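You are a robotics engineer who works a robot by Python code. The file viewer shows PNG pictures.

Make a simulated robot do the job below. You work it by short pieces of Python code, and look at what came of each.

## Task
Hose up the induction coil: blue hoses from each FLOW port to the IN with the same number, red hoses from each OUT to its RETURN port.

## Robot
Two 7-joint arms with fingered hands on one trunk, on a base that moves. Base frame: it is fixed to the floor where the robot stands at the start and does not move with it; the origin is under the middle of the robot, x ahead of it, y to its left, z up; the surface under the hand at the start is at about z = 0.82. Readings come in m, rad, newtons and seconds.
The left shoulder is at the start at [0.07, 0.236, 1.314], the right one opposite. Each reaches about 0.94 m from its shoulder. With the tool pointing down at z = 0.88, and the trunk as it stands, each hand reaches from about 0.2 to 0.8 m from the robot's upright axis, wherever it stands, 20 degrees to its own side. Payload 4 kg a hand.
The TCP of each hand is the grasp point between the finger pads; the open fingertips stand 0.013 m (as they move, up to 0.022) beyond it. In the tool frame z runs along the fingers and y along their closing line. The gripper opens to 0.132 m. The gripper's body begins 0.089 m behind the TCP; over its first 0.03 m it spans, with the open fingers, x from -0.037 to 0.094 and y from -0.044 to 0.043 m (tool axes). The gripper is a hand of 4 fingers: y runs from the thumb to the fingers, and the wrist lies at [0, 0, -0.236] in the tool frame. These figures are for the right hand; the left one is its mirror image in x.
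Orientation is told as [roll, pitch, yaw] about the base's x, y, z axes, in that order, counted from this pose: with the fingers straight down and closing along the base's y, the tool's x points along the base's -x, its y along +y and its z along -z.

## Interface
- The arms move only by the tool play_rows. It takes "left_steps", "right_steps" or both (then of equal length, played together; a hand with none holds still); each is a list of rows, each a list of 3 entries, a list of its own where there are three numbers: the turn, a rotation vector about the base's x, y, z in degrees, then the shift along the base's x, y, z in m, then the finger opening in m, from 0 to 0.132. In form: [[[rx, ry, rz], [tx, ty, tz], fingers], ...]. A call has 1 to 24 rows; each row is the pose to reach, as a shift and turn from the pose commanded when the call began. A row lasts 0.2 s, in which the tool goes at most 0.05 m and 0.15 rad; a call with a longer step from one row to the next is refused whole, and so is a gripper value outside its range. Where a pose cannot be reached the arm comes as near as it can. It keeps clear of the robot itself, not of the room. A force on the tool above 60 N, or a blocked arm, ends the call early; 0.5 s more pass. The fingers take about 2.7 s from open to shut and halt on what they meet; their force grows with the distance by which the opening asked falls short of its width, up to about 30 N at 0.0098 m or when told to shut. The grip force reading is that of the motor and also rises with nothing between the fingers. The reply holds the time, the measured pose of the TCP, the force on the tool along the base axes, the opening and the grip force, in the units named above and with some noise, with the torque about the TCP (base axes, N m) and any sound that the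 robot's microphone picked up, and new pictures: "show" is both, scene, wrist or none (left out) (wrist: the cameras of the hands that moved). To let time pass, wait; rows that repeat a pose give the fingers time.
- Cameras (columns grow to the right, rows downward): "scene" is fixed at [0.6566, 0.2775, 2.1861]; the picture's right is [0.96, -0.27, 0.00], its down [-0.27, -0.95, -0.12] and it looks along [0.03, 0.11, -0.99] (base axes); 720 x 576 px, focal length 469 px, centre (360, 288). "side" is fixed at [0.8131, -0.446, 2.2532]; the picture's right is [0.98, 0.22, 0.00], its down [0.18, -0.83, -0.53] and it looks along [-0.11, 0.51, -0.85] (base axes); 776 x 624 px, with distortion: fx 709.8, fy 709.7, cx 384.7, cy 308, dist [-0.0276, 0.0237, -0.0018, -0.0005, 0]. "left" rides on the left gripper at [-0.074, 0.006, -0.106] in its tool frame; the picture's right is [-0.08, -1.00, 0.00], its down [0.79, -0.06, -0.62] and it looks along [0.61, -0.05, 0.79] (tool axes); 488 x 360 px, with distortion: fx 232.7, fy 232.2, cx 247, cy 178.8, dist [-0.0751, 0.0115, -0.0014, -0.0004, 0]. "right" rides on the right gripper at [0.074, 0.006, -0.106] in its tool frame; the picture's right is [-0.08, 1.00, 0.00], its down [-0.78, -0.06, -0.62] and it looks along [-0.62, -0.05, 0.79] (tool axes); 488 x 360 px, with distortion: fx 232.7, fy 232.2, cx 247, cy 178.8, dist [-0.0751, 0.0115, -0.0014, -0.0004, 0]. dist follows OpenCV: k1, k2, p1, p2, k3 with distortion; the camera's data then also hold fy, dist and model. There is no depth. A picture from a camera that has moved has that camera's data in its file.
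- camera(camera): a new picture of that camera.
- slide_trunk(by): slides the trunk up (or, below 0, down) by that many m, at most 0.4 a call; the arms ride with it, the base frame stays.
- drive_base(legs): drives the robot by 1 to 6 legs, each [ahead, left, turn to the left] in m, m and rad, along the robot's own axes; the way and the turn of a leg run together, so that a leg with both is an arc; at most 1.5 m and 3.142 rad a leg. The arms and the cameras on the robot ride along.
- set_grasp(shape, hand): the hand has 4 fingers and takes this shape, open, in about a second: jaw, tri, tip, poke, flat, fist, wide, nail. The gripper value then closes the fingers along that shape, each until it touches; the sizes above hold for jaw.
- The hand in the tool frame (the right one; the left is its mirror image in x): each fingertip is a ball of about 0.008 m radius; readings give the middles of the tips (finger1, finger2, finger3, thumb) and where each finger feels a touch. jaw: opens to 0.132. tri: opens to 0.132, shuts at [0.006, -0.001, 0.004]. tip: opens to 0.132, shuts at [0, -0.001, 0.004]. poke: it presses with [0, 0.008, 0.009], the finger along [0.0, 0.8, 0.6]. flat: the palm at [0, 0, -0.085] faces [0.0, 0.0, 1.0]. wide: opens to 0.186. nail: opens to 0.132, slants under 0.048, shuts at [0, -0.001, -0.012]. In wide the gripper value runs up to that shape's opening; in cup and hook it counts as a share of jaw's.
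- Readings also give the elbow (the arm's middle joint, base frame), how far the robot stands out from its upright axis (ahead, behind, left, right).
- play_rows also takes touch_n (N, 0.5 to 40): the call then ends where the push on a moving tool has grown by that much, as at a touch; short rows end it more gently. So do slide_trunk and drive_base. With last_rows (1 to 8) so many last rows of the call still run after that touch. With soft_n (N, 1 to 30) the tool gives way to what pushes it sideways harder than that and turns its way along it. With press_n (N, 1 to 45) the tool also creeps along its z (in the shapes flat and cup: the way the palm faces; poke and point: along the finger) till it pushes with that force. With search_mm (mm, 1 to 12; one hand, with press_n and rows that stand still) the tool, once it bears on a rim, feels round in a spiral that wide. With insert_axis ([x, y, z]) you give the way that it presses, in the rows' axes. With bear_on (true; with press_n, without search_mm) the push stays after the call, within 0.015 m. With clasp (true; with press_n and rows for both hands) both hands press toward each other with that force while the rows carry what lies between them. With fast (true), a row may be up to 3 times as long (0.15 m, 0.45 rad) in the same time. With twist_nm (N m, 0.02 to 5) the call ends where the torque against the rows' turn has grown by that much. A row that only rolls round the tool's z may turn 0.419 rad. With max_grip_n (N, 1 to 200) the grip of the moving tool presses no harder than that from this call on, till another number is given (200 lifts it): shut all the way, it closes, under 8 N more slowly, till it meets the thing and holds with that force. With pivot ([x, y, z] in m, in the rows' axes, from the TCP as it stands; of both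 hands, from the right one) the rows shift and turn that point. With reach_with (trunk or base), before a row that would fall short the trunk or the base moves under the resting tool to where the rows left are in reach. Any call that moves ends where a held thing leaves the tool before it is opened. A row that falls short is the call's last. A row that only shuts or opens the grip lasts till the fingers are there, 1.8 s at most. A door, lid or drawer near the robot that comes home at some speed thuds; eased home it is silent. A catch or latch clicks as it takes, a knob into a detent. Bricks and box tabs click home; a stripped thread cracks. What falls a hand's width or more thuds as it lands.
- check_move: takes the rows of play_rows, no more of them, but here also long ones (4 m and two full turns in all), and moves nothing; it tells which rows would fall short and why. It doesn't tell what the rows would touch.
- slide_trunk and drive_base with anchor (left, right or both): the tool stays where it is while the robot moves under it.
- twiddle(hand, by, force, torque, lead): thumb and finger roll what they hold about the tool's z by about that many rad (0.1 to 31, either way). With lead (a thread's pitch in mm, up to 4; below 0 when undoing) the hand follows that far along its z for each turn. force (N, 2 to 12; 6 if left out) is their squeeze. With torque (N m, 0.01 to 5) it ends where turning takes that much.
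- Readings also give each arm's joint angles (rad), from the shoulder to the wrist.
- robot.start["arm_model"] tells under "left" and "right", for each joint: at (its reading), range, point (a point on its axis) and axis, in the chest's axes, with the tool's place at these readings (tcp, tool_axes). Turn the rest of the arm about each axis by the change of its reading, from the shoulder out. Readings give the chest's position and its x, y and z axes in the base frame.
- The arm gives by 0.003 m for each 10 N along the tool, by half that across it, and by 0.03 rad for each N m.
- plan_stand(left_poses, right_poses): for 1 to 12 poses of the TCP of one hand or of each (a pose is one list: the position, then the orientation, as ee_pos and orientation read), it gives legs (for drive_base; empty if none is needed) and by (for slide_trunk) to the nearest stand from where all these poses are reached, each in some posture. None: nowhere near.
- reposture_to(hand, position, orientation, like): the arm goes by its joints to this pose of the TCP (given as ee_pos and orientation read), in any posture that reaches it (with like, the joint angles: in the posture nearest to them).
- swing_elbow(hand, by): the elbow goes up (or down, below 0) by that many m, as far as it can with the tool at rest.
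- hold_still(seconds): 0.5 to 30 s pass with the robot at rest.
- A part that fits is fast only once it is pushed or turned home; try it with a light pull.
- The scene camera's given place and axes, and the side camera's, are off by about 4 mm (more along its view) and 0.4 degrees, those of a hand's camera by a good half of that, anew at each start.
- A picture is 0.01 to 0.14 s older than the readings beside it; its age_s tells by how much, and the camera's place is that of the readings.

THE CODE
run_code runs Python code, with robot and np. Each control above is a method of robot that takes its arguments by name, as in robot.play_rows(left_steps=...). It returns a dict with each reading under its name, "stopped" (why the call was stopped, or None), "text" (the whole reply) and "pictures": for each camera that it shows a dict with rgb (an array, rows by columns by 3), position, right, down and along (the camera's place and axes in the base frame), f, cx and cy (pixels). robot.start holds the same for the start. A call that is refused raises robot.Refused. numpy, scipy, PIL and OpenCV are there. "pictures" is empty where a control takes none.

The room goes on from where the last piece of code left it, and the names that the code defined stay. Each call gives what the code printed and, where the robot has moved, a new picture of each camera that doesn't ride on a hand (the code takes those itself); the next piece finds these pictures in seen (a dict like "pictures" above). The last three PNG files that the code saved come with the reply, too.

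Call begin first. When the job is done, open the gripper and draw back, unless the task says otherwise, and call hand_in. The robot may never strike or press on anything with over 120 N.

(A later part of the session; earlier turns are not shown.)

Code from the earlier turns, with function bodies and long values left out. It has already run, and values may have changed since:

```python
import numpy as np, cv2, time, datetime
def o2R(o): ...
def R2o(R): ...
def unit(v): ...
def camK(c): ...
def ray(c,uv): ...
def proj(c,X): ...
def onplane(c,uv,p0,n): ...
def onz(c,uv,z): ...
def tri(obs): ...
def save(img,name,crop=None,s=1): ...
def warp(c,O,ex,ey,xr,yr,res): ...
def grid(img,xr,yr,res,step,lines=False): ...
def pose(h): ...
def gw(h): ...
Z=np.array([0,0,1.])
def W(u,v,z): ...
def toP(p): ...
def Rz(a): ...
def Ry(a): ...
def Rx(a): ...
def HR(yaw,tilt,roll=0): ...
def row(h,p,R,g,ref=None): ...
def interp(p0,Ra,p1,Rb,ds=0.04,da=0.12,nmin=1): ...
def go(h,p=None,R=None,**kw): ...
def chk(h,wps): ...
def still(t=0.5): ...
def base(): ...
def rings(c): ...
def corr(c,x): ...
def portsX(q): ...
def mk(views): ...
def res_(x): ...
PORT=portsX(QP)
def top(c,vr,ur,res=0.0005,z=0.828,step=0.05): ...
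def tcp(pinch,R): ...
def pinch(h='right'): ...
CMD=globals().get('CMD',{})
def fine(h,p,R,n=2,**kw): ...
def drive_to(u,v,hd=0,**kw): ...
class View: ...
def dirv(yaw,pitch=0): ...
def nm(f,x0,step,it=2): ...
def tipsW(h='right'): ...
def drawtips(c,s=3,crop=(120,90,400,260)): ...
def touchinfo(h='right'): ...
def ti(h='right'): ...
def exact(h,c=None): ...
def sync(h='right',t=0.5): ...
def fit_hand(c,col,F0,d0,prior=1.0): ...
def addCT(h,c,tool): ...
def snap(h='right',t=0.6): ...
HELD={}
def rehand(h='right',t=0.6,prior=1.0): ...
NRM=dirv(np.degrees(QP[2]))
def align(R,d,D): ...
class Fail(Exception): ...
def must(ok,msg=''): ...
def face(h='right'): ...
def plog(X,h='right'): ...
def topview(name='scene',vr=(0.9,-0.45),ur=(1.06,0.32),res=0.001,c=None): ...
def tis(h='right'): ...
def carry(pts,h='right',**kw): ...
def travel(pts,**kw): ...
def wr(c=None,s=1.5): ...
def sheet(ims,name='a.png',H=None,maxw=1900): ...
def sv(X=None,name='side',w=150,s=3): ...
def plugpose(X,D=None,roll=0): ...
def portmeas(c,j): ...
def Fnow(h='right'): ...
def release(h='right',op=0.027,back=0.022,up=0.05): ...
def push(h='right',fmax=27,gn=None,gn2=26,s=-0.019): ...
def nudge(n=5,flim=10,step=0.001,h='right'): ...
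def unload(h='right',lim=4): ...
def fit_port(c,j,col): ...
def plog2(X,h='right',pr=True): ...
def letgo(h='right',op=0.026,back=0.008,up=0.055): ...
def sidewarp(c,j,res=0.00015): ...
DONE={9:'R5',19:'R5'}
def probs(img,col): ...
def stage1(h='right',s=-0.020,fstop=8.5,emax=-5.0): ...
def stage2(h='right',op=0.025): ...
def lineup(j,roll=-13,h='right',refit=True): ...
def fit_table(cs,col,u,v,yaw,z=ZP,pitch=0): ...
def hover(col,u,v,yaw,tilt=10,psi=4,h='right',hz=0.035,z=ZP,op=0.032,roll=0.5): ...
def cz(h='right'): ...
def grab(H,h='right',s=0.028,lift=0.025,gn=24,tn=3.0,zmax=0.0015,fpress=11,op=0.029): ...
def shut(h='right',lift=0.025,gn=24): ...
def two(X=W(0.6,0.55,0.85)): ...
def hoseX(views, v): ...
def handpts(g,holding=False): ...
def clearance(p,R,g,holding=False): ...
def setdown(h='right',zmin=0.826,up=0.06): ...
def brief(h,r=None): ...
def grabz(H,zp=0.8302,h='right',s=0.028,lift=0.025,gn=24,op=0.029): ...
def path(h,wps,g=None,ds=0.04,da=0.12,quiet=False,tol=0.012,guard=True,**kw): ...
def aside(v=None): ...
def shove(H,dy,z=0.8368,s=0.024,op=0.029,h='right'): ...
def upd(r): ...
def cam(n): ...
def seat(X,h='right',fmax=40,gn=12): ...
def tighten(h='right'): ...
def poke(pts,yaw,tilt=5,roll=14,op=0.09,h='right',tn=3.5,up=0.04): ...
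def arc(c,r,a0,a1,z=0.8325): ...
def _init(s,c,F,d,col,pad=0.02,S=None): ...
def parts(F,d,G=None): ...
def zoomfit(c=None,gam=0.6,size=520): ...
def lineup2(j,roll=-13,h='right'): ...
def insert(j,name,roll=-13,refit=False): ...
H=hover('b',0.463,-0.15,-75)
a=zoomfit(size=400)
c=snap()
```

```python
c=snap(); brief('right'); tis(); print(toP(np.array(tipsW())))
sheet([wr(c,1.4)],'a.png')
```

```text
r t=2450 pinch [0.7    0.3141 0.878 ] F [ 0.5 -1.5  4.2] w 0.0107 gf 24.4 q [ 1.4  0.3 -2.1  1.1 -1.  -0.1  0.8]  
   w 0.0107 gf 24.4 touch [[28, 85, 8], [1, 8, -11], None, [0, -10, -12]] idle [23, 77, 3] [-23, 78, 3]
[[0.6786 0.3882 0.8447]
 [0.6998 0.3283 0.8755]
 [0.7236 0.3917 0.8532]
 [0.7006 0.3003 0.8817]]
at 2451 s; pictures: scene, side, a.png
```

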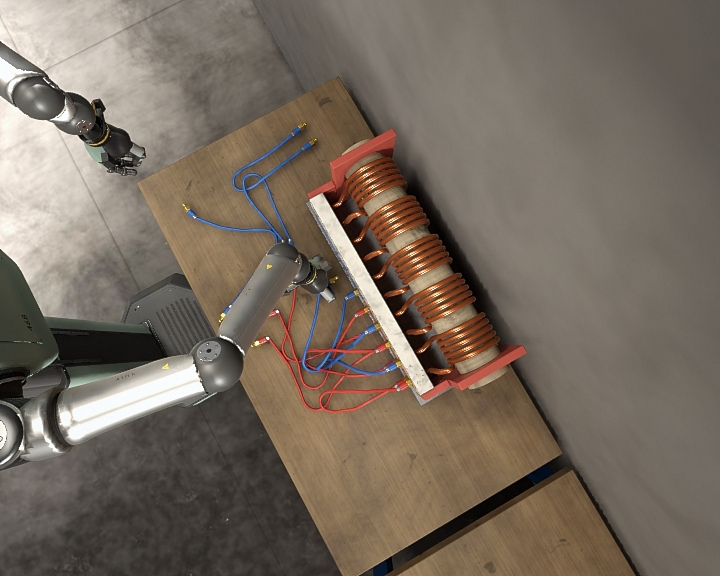

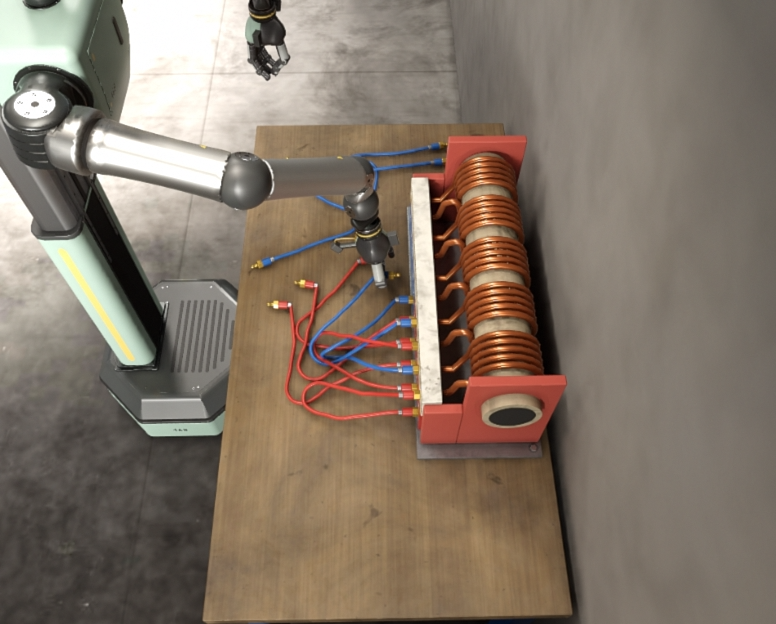

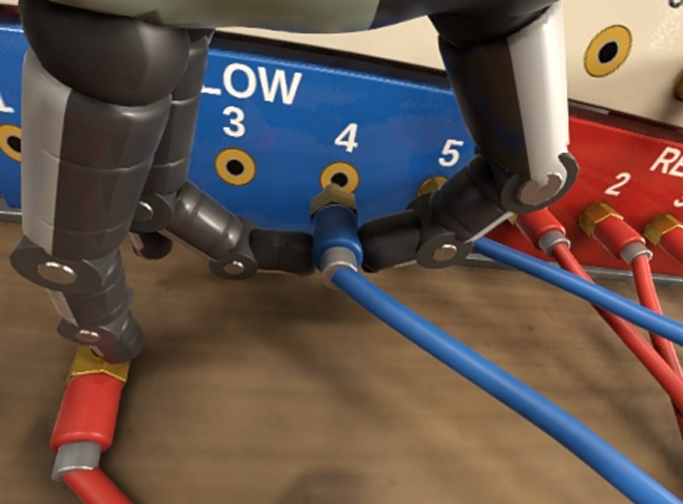

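```python
src='''
def lineup2(j,roll=-13,h='right',s1=-0.040,s2=-0.032):
    p,R=plugpose(PORT[j]+NRM*s1,roll=roll)
    must(go(h,p,R,ds=0.012,da=0.07,quiet=True,touch_n=6),'approach')
    c=snap(h,0.8); X=portmeas(c,j)
    if X is None: print('no port seen'); X=PORT[j]+W(0.001,-0.0015,-0.001)
    CMD[h]=c['tool']
    p,R=plugpose(X+NRM*s2,roll=roll); must(go(h,p,R,ds=0.004,quiet=True,touch_n=8),'approach')
    c=snap(h,0.5); X2=portmeas(c,j); pc,Rc=c['tool']
    if X2 is not None: X=X2
    CMD[h]=((pc+pose(h)[0])/2 if X2 is None else pc,Rc)
    HELD.update(X=X,j=j,roll=roll,c=c); tis(h)
def insert(j,name,roll=-13,**kw):
    lineup2(j,roll=roll,**kw); HELD['z0']=zoomfit(size=380); e=stage1(); HELD['w1']=wr(s=1.05)
    if not -9.5<e<-2.5:
        sheet([HELD['w1'],HELD['z0'],HELD['im3']],'a.png',400); raise Fail('stage1 e=%.1f'%e)
    HELD['e1']=min(e+0.7,-4.0)
    ok=stage2(); HELD['w2']=wr(s=1.05)
    if not ok:
        sheet([HELD['w1'],HELD['w2'],HELD['im4']],'a.png',400); raise Fail('no snap')
    letgo(); DONE[j]=name; print('DONE',sorted(DONE))
'''
exec(src); open('/workdir/runs/start0/lib7.py','a').write(src)
sync(); go('right',CMD['right'][0]+Z*0.008,ds=0.004,quiet=True)
c=rehand()
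p,R=plugpose(PORT[3]-NRM*0.029+Z*0.012,roll=-12); must(go('right',p,R,ds=0.005,quiet=True,touch_n=6))
insert(3,'B4',roll=-12,s1=-0.029,s2=-0.027); a=wr(s=1.05)
aside(-0.05)
sheet([HELD['w1'],a],'a.png'); sheet([topview(vr=(0.87,-0.15),ur=(0.90,0.34),res=0.0007)],'b.png')
```

```text
in hand: s 29.0 lat -0.2 up 0.2 yaw 0.4 pitch -0.4 score 0.21
  port offset mm [ 0.6 -2.8 -0.6] from [15, 2]
  port offset mm [ 0.8 -1.9  0.4] from [15, 2]
   w 0.0107 gf 10.5 touch [None, [0, 7, -11], None, [0, -11, -12]] idle [23, 77, 4] [-23, 78, 4]
-19.0:0 -18.0:-0 -15.4:-1 -15.2:1 -13.9:-0 -12.1:-0 -11.3:2 -10.3:3 -9.2:5 -6.7:6 -6.5:6 -4.8:6
  e [-4.3 -0.  -0.9] F [-5.9 -0.7 -0.6] T [-0.03 -0.08  0.01] w 0.0104 -x-x 
   w 0.0104 gf 23.9 touch [None, [0, 8, -11], None, [0, -10, -12]] idle [23, 78, 3] [-23, 78, 4]
  in hand: s 29.0 lat -0.4 up 0.3 yaw 1.5 pitch 1.6 score 0.10
  fitted face [-4.3  0.5  0.1]
  pin [-51.3  -0.5  -1.5] F [-0.7  0.  -0. ] w 0.0073 gf 6 [[0, 5, -11], None, [-1, -7, -11]] 
-49.8:3 -48.9:5 -49.0:9 -49.7:11 -49.5:12 -47.2:18 -45.8:17 -45.7:20 -46.0:23 -45.8:25 -41.6:21['snap']
SNAPPED
DONE [3, 4, 5, 6, 7, 8, 9, 16, 17, 18, 19]
at 2518 s; pictures: scene, side, a.png, b.png
```

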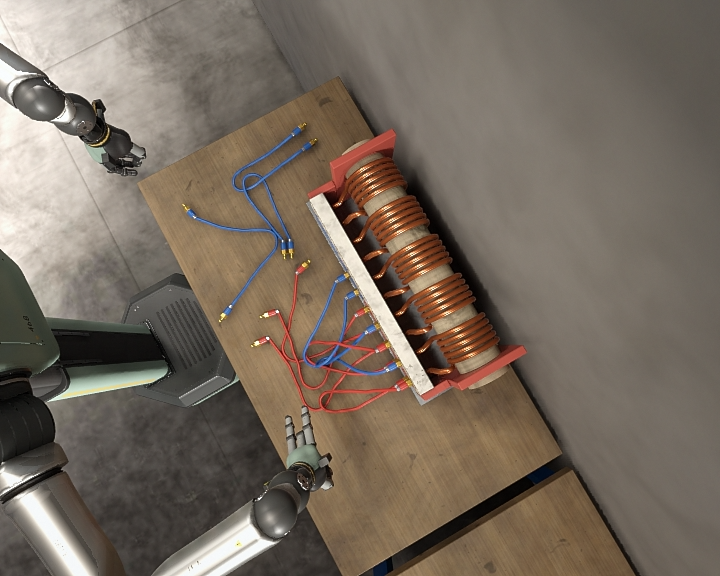

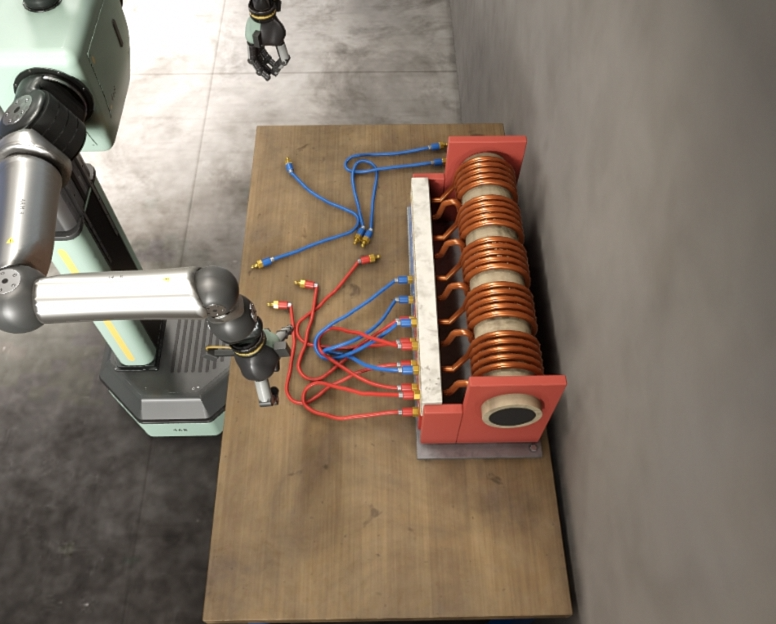

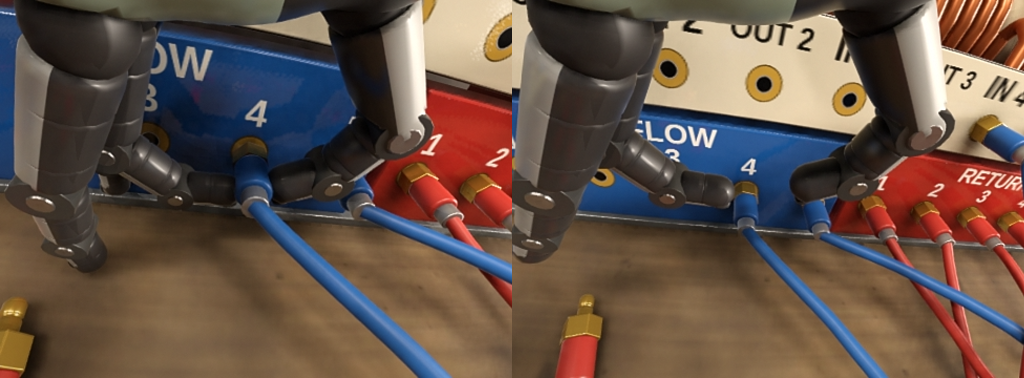

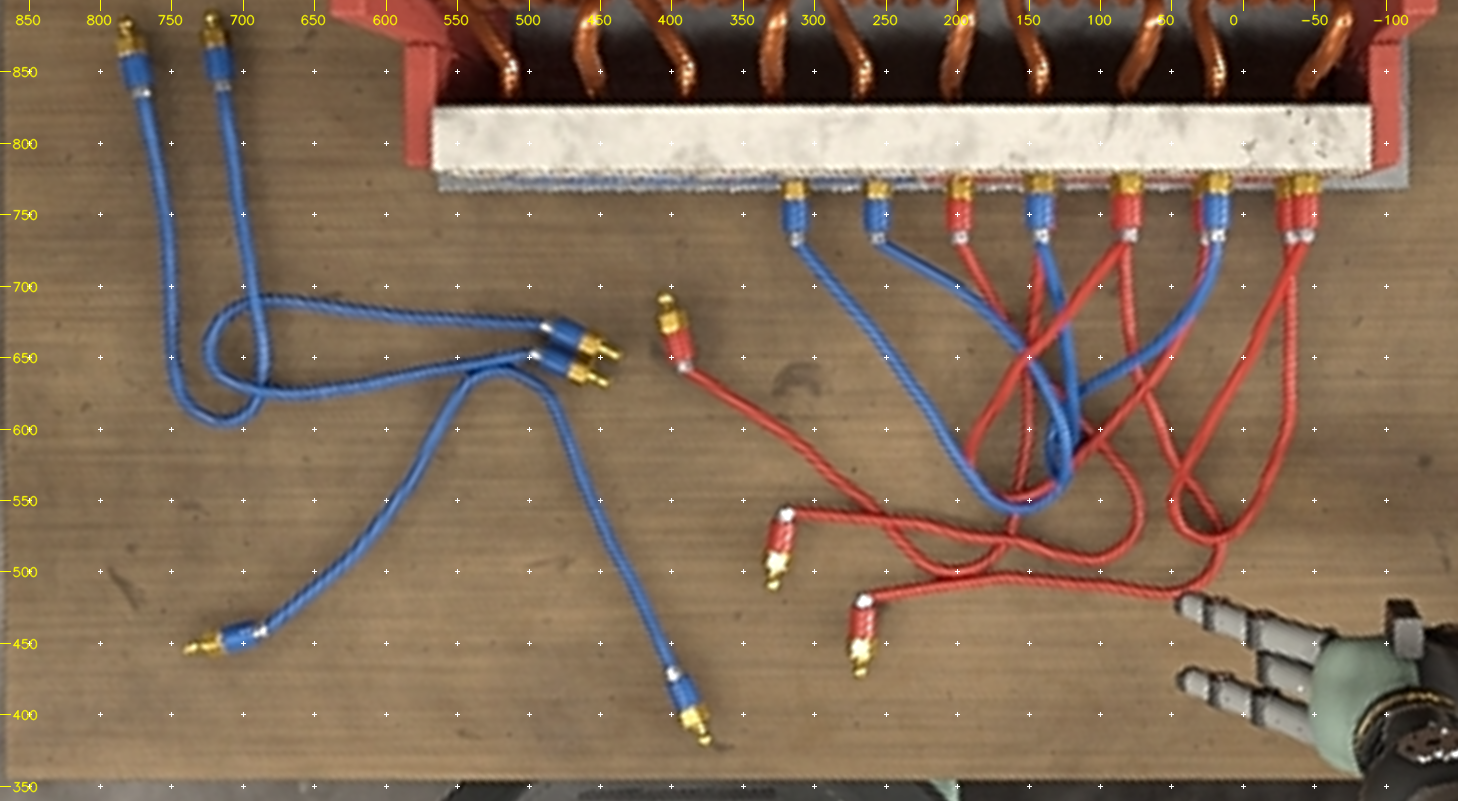

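```python
travel([(0.45,0.25,1.0,20,10)],g=0.09)
poke(arc((0.482,0.265),0.048,195,165),yaw=20)
travel([(0.465,0.275,0.92,154,10)],g=0.032)
H=hover('r',0.466,0.274,150)
c=H['c']; sheet([wr(c,1.2),H['im'],top(c,(0.36,0.18),(0.55,0.39),0.0004,0.83)],'a.png',400)
```

```text
thumb [-0.0003 -0.0547  0.0038] fingers above by 0.023
end [0.4357 0.277  0.8335] True
plug [0.4722 0.2745 0.8324] yaw 152.9 pitch -2.2 score 1.15
at 2539 s; pictures: scene, side, a.png
```

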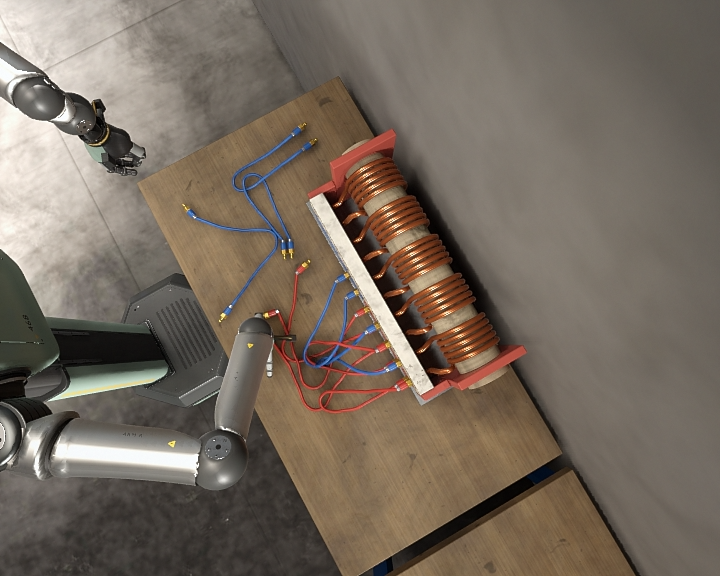

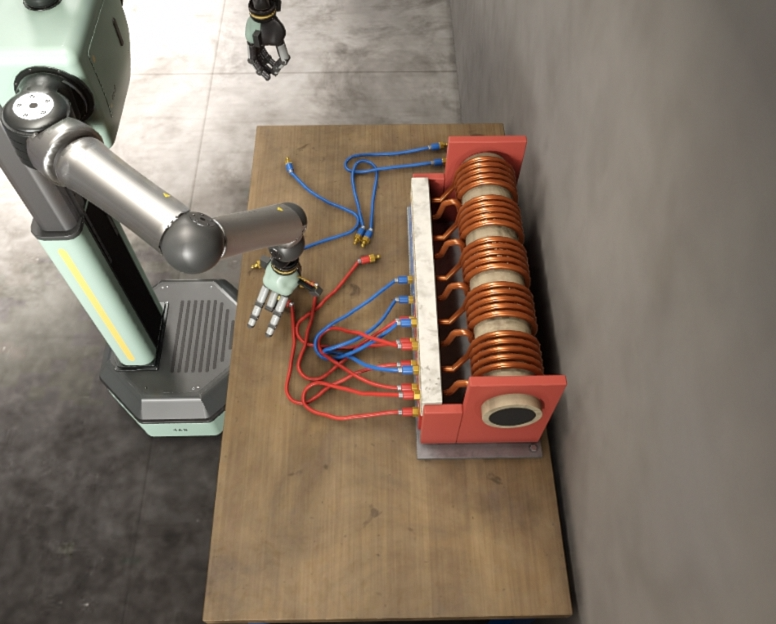

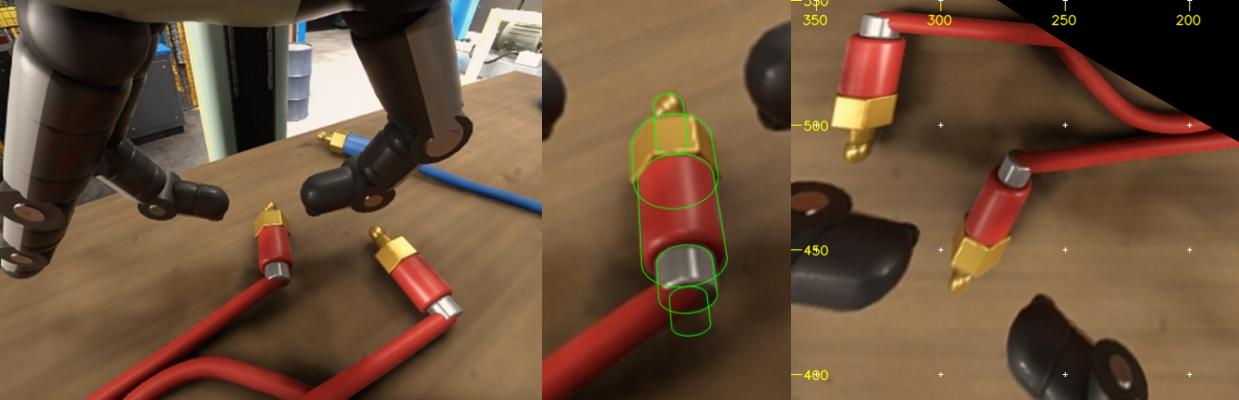

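```python
grab(H,gn=24,s=0.027)
carry([(0.48,0.27,0.95,120),(0.54,0.25,1.04,50),(0.61,0.22,1.04,4)],quiet=True)
drive_to(0.04,0.43,anchor='right'); sync()
carry([(0.672,0.21,0.987,4,11,-8)],quiet=True)
c=rehand(); tis()
sheet([wr(c,1.0),zoomfit(size=400),sv(W(0.6,0.15,0.88),'side',110,2)],'a.png',440)
```

```text
plug [0.4728 0.2737 0.8328] yaw 153.2 pitch -3.2 score 1.07
829.8:0.7x--- 829.3:1.0x--- 829.5:5.3x--x 829.2:7.8xx-x
   w 0.0178 gf 6.9 touch [[24, 102, -6], [0, 9, -13], None, [3, -13, -9]] idle [23, 102, -13] [-23, 96, -6]
   w 0.0133 gf 11.0 touch [None, [-1, 8, -13], None, [1, -11, -11]] idle [23, 83, 2] [-23, 78, 3]
  in hand: s 29.6 lat -0.9 up 0.5 yaw 155.4 pitch -6.7 score 0.55
base [0.0373 0.4342] 0.4 None
  in hand: s 29.0 lat -0.5 up 0.1 yaw 2.1 pitch -5.8 score 0.23
   w 0.0128 gf 11.0 touch [None, [0, 8, -12], None, [0, -11, -12]] idle [23, 77, 4] [-23, 78, 3]
at 2579 s; pictures: scene, side, a.png
```

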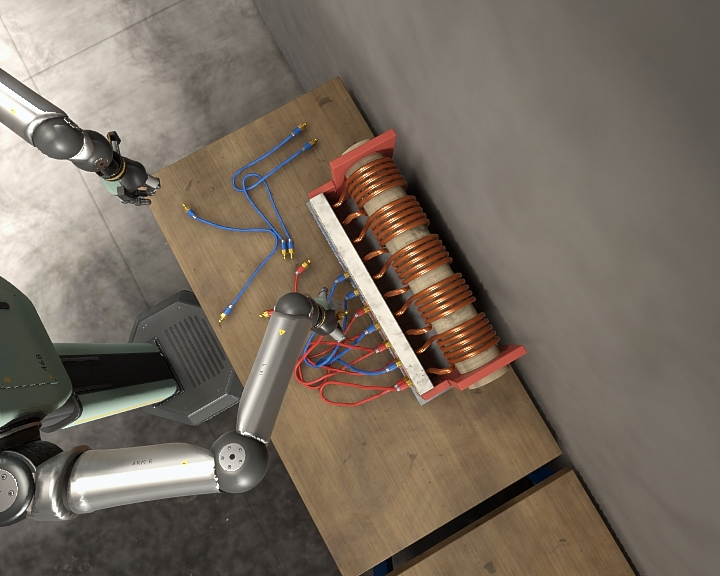

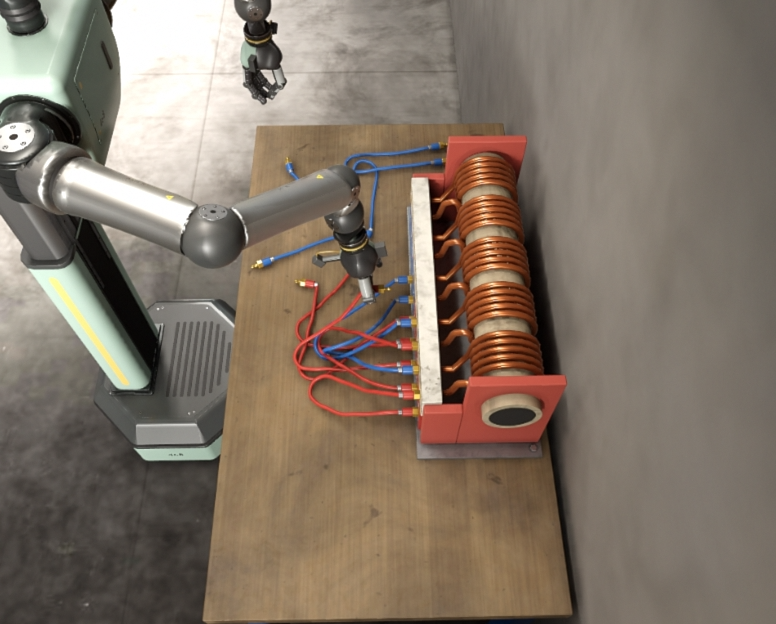

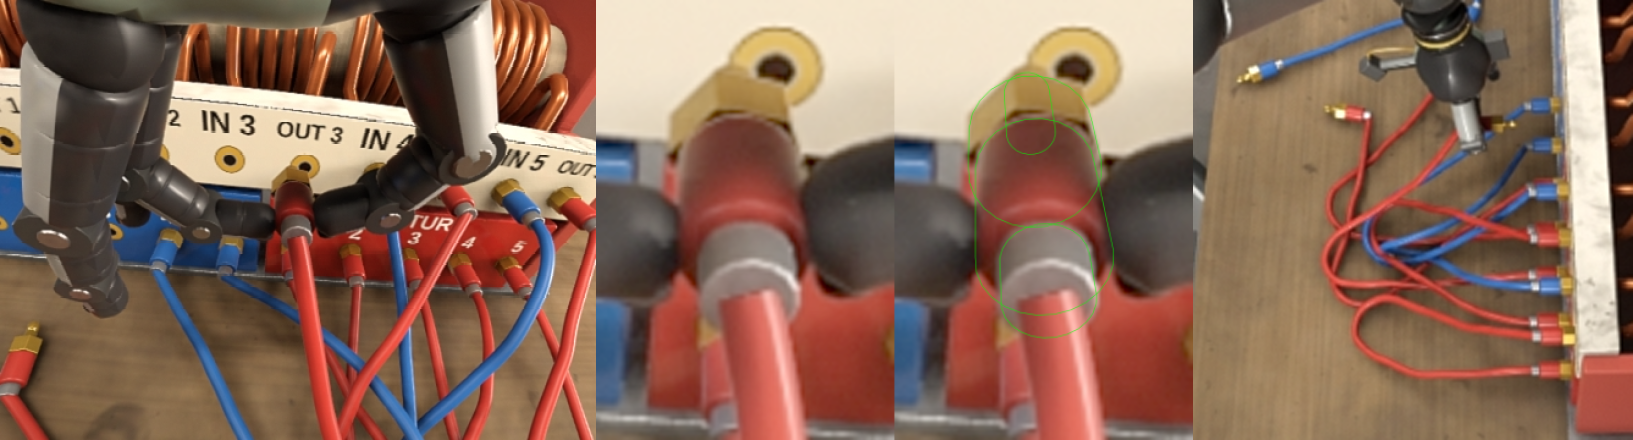

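```python
insert(15,'R3',roll=-14); a=wr(s=1.05)
aside(-0.1)
sheet([HELD['w1'],a],'a.png'); sheet([topview(vr=(0.87,-0.15),ur=(0.90,0.34),res=0.0007)],'b.png')
```

```text
port offset mm [ 1.  -1.1  1. ] from [14]
   w 0.0128 gf 10.7 touch [None, [0, 9, -13], None, [0, -11, -12]] idle [23, 77, 4] [-23, 78, 3]
-18.5:0 -17.7:-0 -16.2:2 -15.1:1 -14.8:2 -13.1:4 -12.4:6 -9.9:5 -10.0:6 -8.2:6 -8.1:10
  e [-8.5 -0.7  1. ] F [-10.1  -0.1  -2.6] T [-0.   -0.09  0.02] w 0.0119 -x-x 
   w 0.0119 gf 23.9 touch [None, [-2, 8, -11], None, [-1, -11, -11]] idle [22, 78, 4] [-24, 77, 4]
  in hand: s 29.3 lat -0.3 up 0.1 yaw 1.4 pitch -4.9 score 0.27
  fitted face [-8.3  0.2 -1.5]
  pin [-51.2  -0.9  -0.9] F [ 0.4 -0.2 -0.2] w 0.0070 gf 6 [[-1, 3, -10], None, [0, -8, -10]] 
-51.0:1 -50.8:5 -50.1:8 -50.1:9 -49.5:12 -49.1:16 -47.7:19 -47.4:22 -46.8:25 -46.5:27 -43.4:24['snap']
SNAPPED
DONE [3, 4, 5, 6, 7, 8, 9, 15, 16, 17, 18, 19]
at 2641 s; pictures: scene, side, a.png, b.png
```

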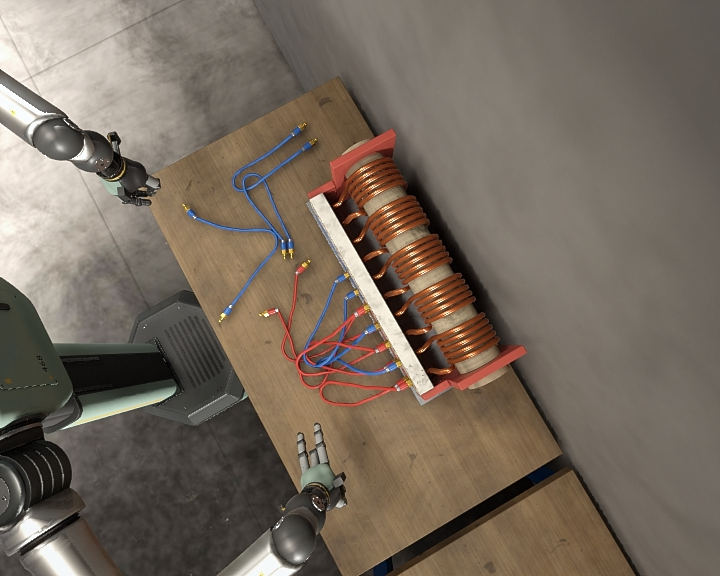

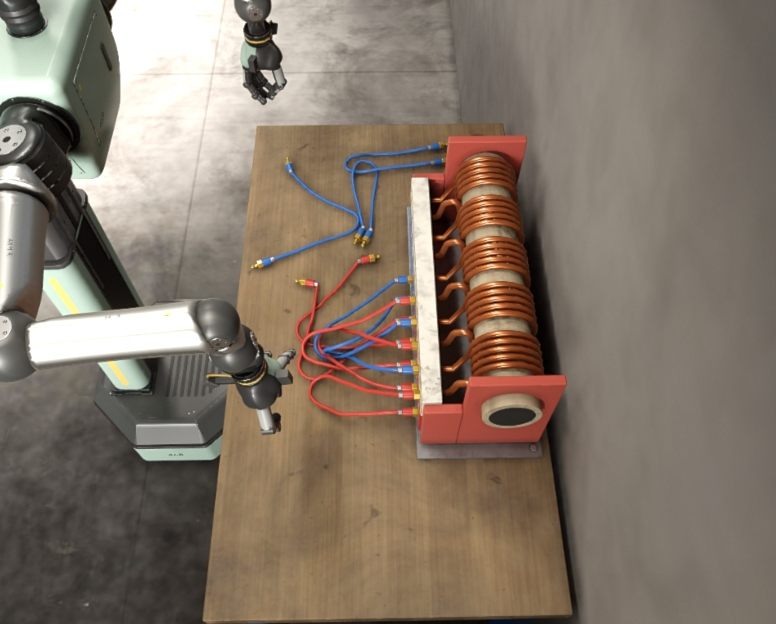

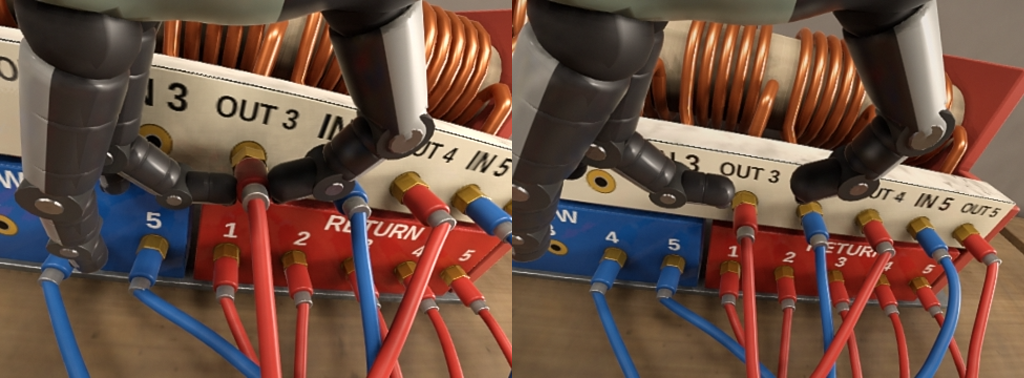

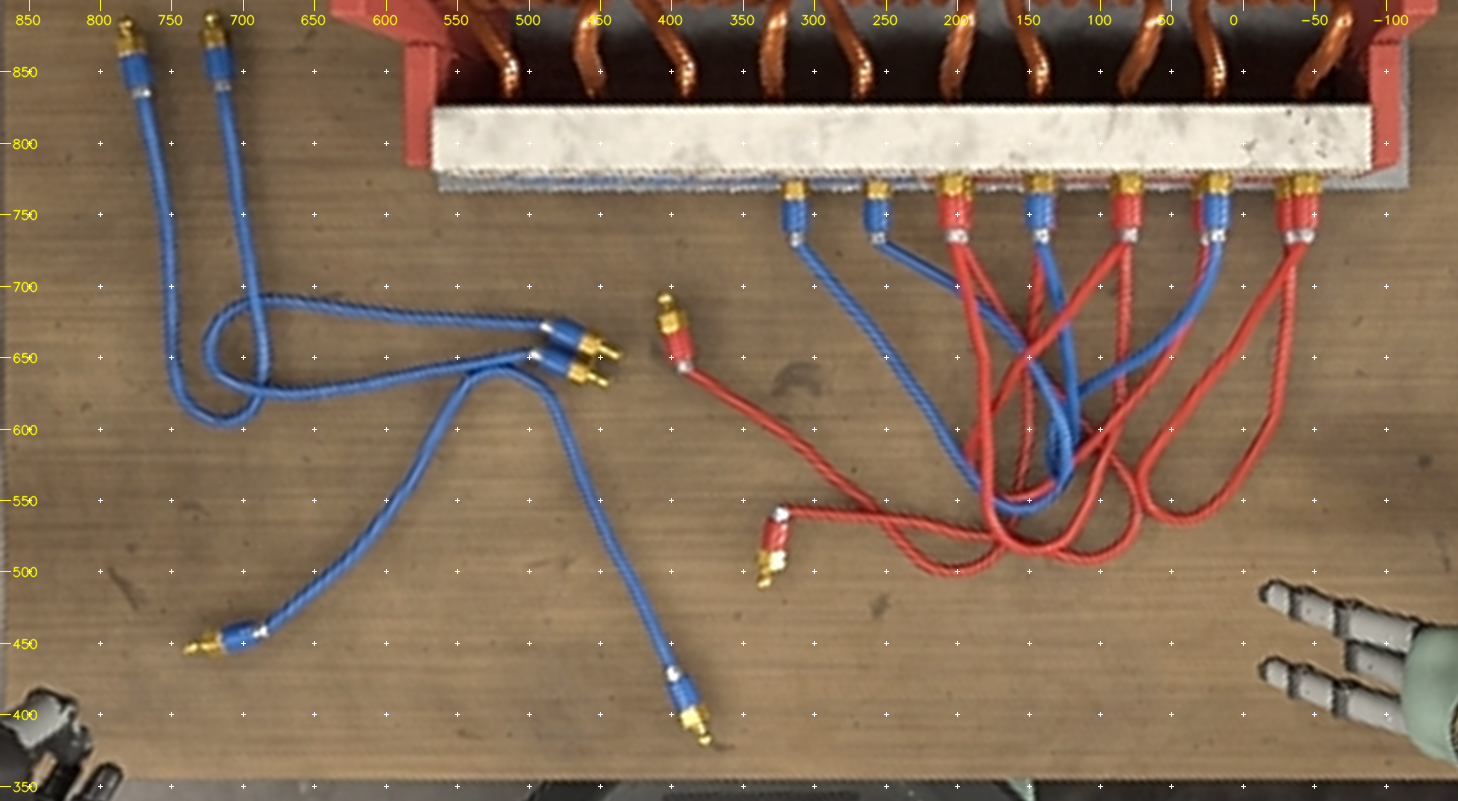

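```python
travel([(0.54,0.33,1.0,20,10)],g=0.09)
poke([(0.556,0.305,0.8305),(0.50,0.30,0.8305),(0.435,0.27,0.8305)],yaw=10,roll=16,tn=4)
aside(-0.1)
sheet([topview(vr=(0.75,0.0),ur=(0.80,0.34),res=0.0007)],'a.png')
```

```text
thumb [ 0.0007 -0.0548  0.0034] fingers above by 0.028
touched at [0.555  0.3053 0.831 ]
end [0.4633 0.282  0.8319] False
at 2666 s; pictures: scene, side, a.png
```

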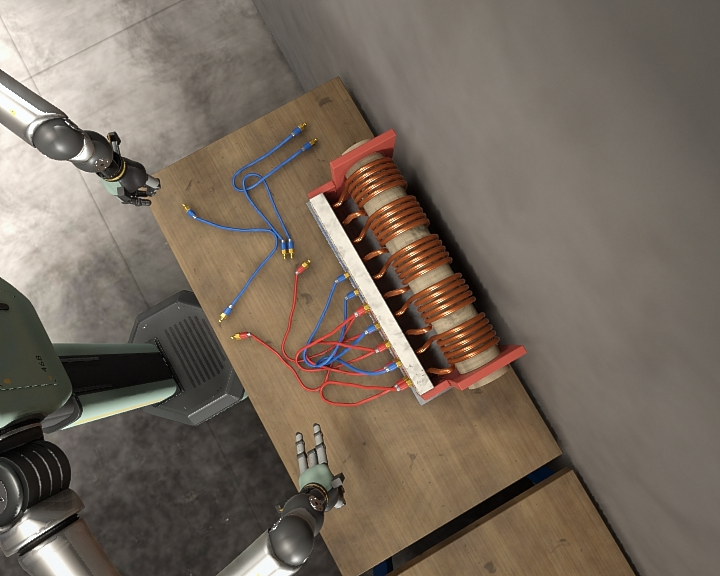

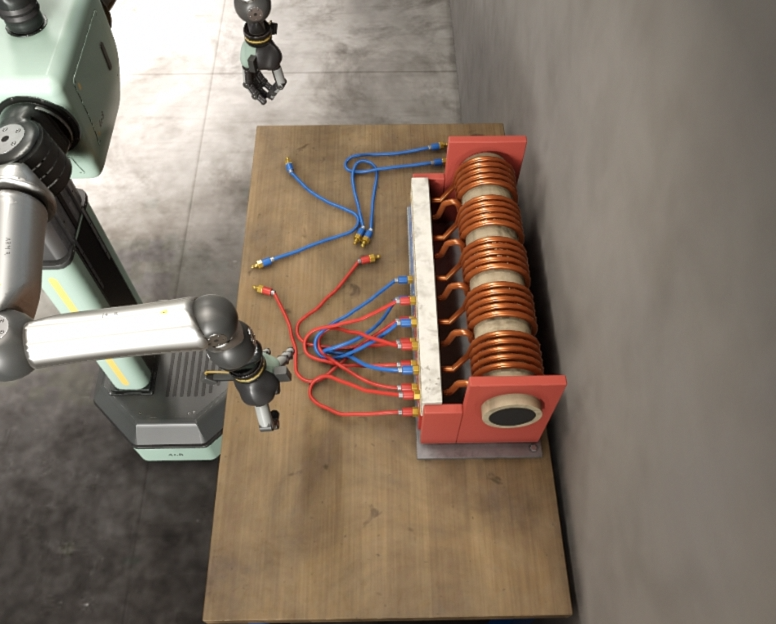

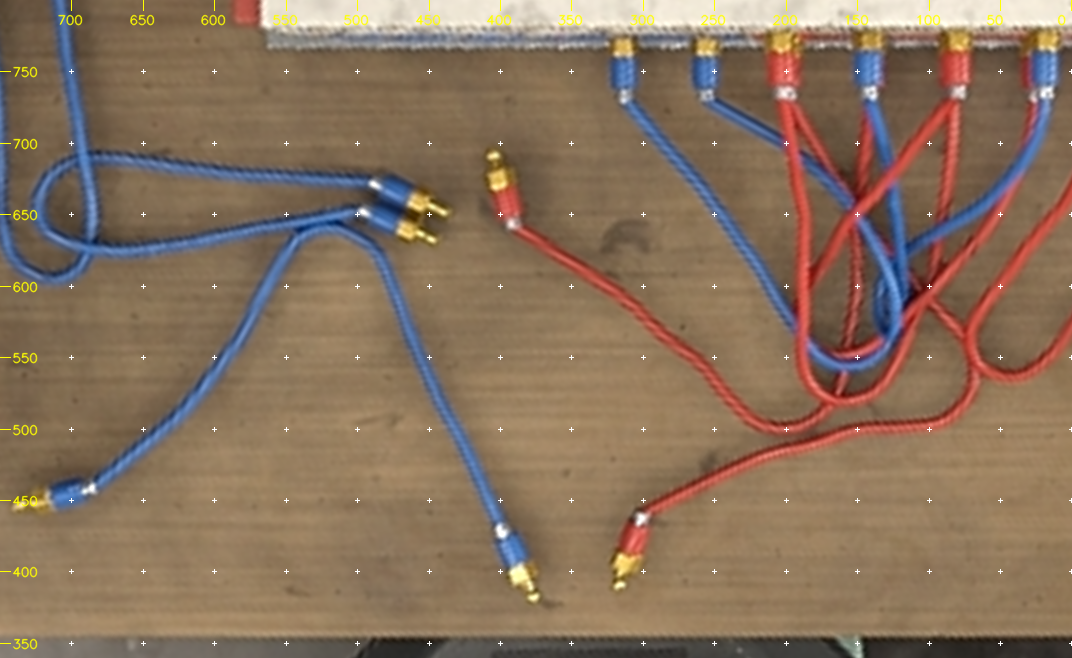

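```python
travel([(0.52,0.1,1.08,10,10)],g=0.032)
drive_to(0.035,0.90)
travel([(0.47,0.68,0.98,60,10),(0.455,0.70,0.92,104,10)])
H=hover('b',0.455,0.702,100)
grab(H,gn=24,s=0.027)
sheet([wr(HELD['c'],1.0),HELD['im']],'a.png',340)
```

```text
base [0.0411 0.8861] -0.3 None
plug [0.457  0.7015 0.8316] yaw 104.0 pitch 0.4 score 1.12
plug [0.4566 0.702  0.8318] yaw 104.3 pitch -0.7 score 1.20
830.1:1.2---x 830.7:1.5x--x 829.7:4.2xx-x
   w 0.0150 gf 7.2 touch [[23, 101, -5], [0, 7, -14], [-21, 94, 3], [1, -11, -12]] idle [23, 101, -11] [-23, 92, -4]
   w 0.0128 gf 10.3 touch [None, [0, 6, -12], None, [0, -11, -12]] idle [23, 81, 3] [-23, 80, 3]
  in hand: s 28.8 lat -0.3 up 1.3 yaw 106.5 pitch -3.4 score 0.61
at 2701 s; pictures: scene, side, a.png
```

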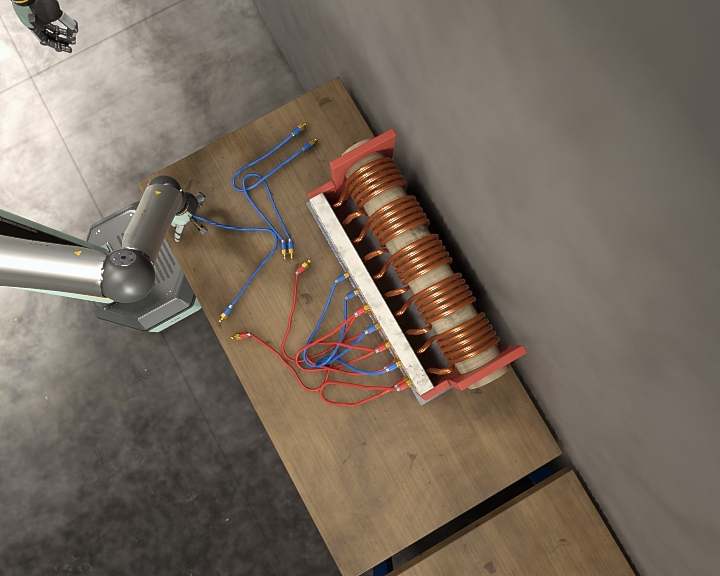

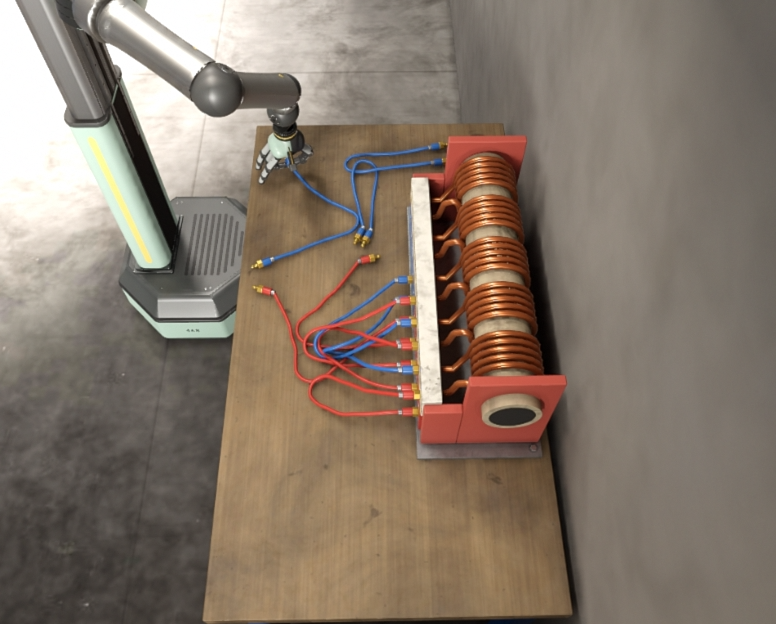

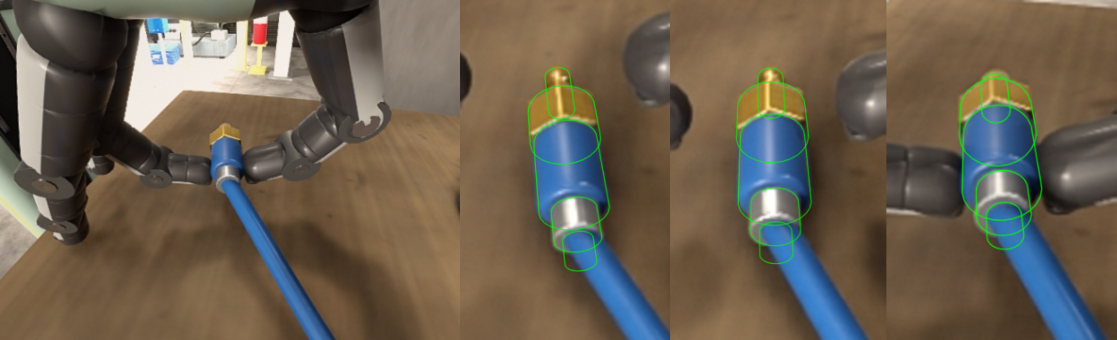

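```python
carry([(0.47,0.73,0.95,100),(0.55,0.72,1.12,70),(0.62,0.64,1.26,40,14)],quiet=True); tis()
a=sv(W(0.55,0.52,0.95),'side',150,2)
carry([(0.625,0.58,1.345,15,18)],quiet=True); still(1.0); tis(); brief('right')
sheet([a,sv(W(0.55,0.52,0.95),'side',150,2),topview(vr=(0.8,0.2),ur=(0.80,0.34),res=0.001)],'a.png',480)
```

```text
w 0.0113 gf 24.2 touch [None, [0, 9, -11], None, [0, -10, -12]] idle [22, 78, 4] [-22, 78, 4]
   w 0.0113 gf 24.2 touch [None, [0, 8, -12], None, [0, -10, -12]] idle [22, 78, 4] [-22, 78, 4]
r t=2714 pinch [0.6275 0.5799 1.3423] F [-0.1 -0.2 -0.9] w 0.0113 gf 24.2 q [ 2.5  0.8 -2.1  1.7 -1.4  0.4  0.6]
at 2715 s; pictures: scene, side, a.png
```

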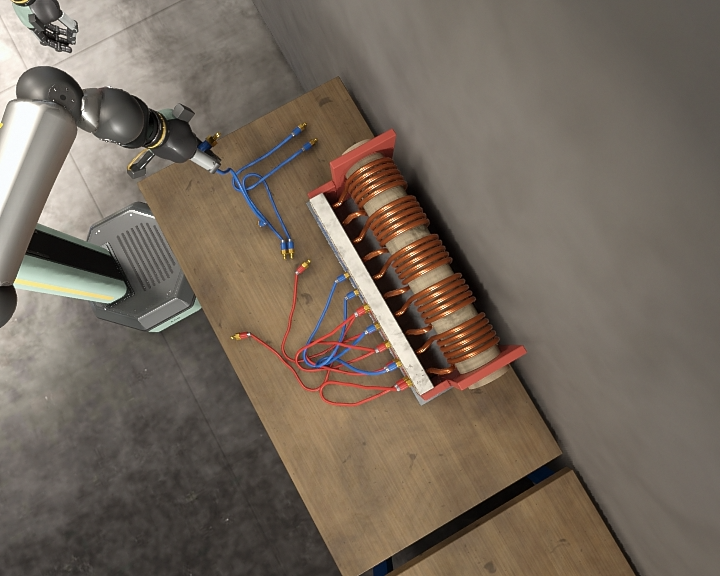

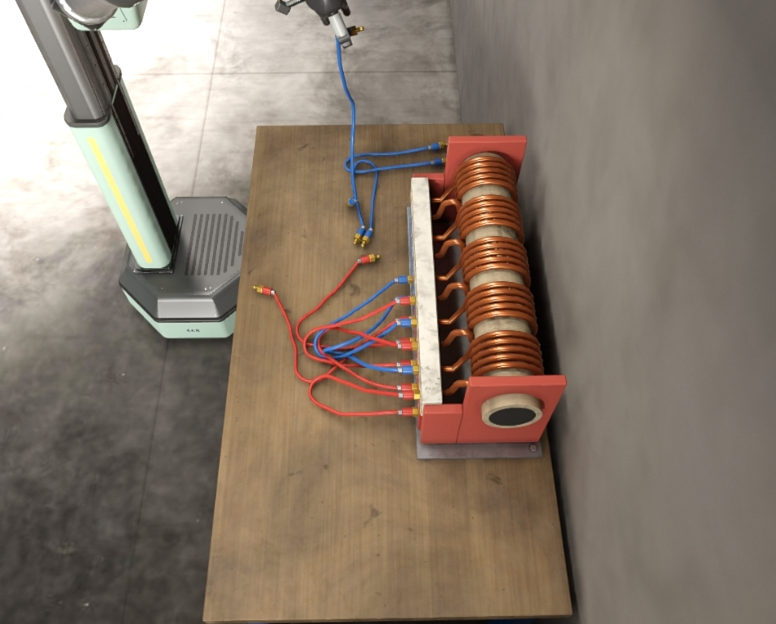

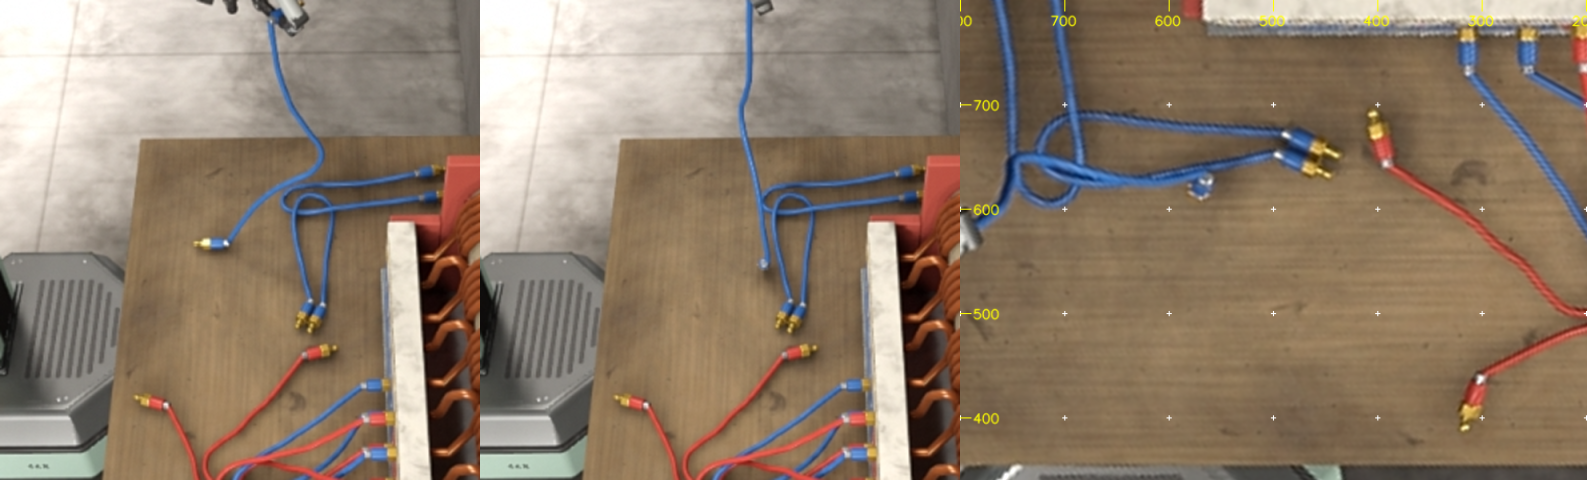

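```python
carry([(0.56,0.51,1.325,12,18),(0.50,0.43,1.24,8,14)],quiet=True)
drive_to(0.04,0.56,anchor='right'); sync()
carry([(0.46,0.32,1.12,5),(0.48,0.27,1.05,4)],quiet=True)
a=sv(W(0.56,0.38,0.9),'side',130,2)
carry([(0.57,0.26,1.02,4),(0.672,0.265,0.987,4,11,-8)],quiet=True)
c=rehand(); tis()
sheet([wr(c,1.0),zoomfit(size=400),a,sv(W(0.56,0.38,0.9),'side',130,2)],'a.png',440)
```

```text
base [0.0396 0.5614] -0.7 None
  in hand: s 28.9 lat -0.3 up 0.7 yaw 1.4 pitch -1.9 score 0.24
   w 0.0112 gf 11.1 touch [None, [0, 7, -11], None, [0, -11, -12]] idle [23, 76, 4] [-22, 78, 4]
at 2741 s; pictures: scene, side, a.png
```

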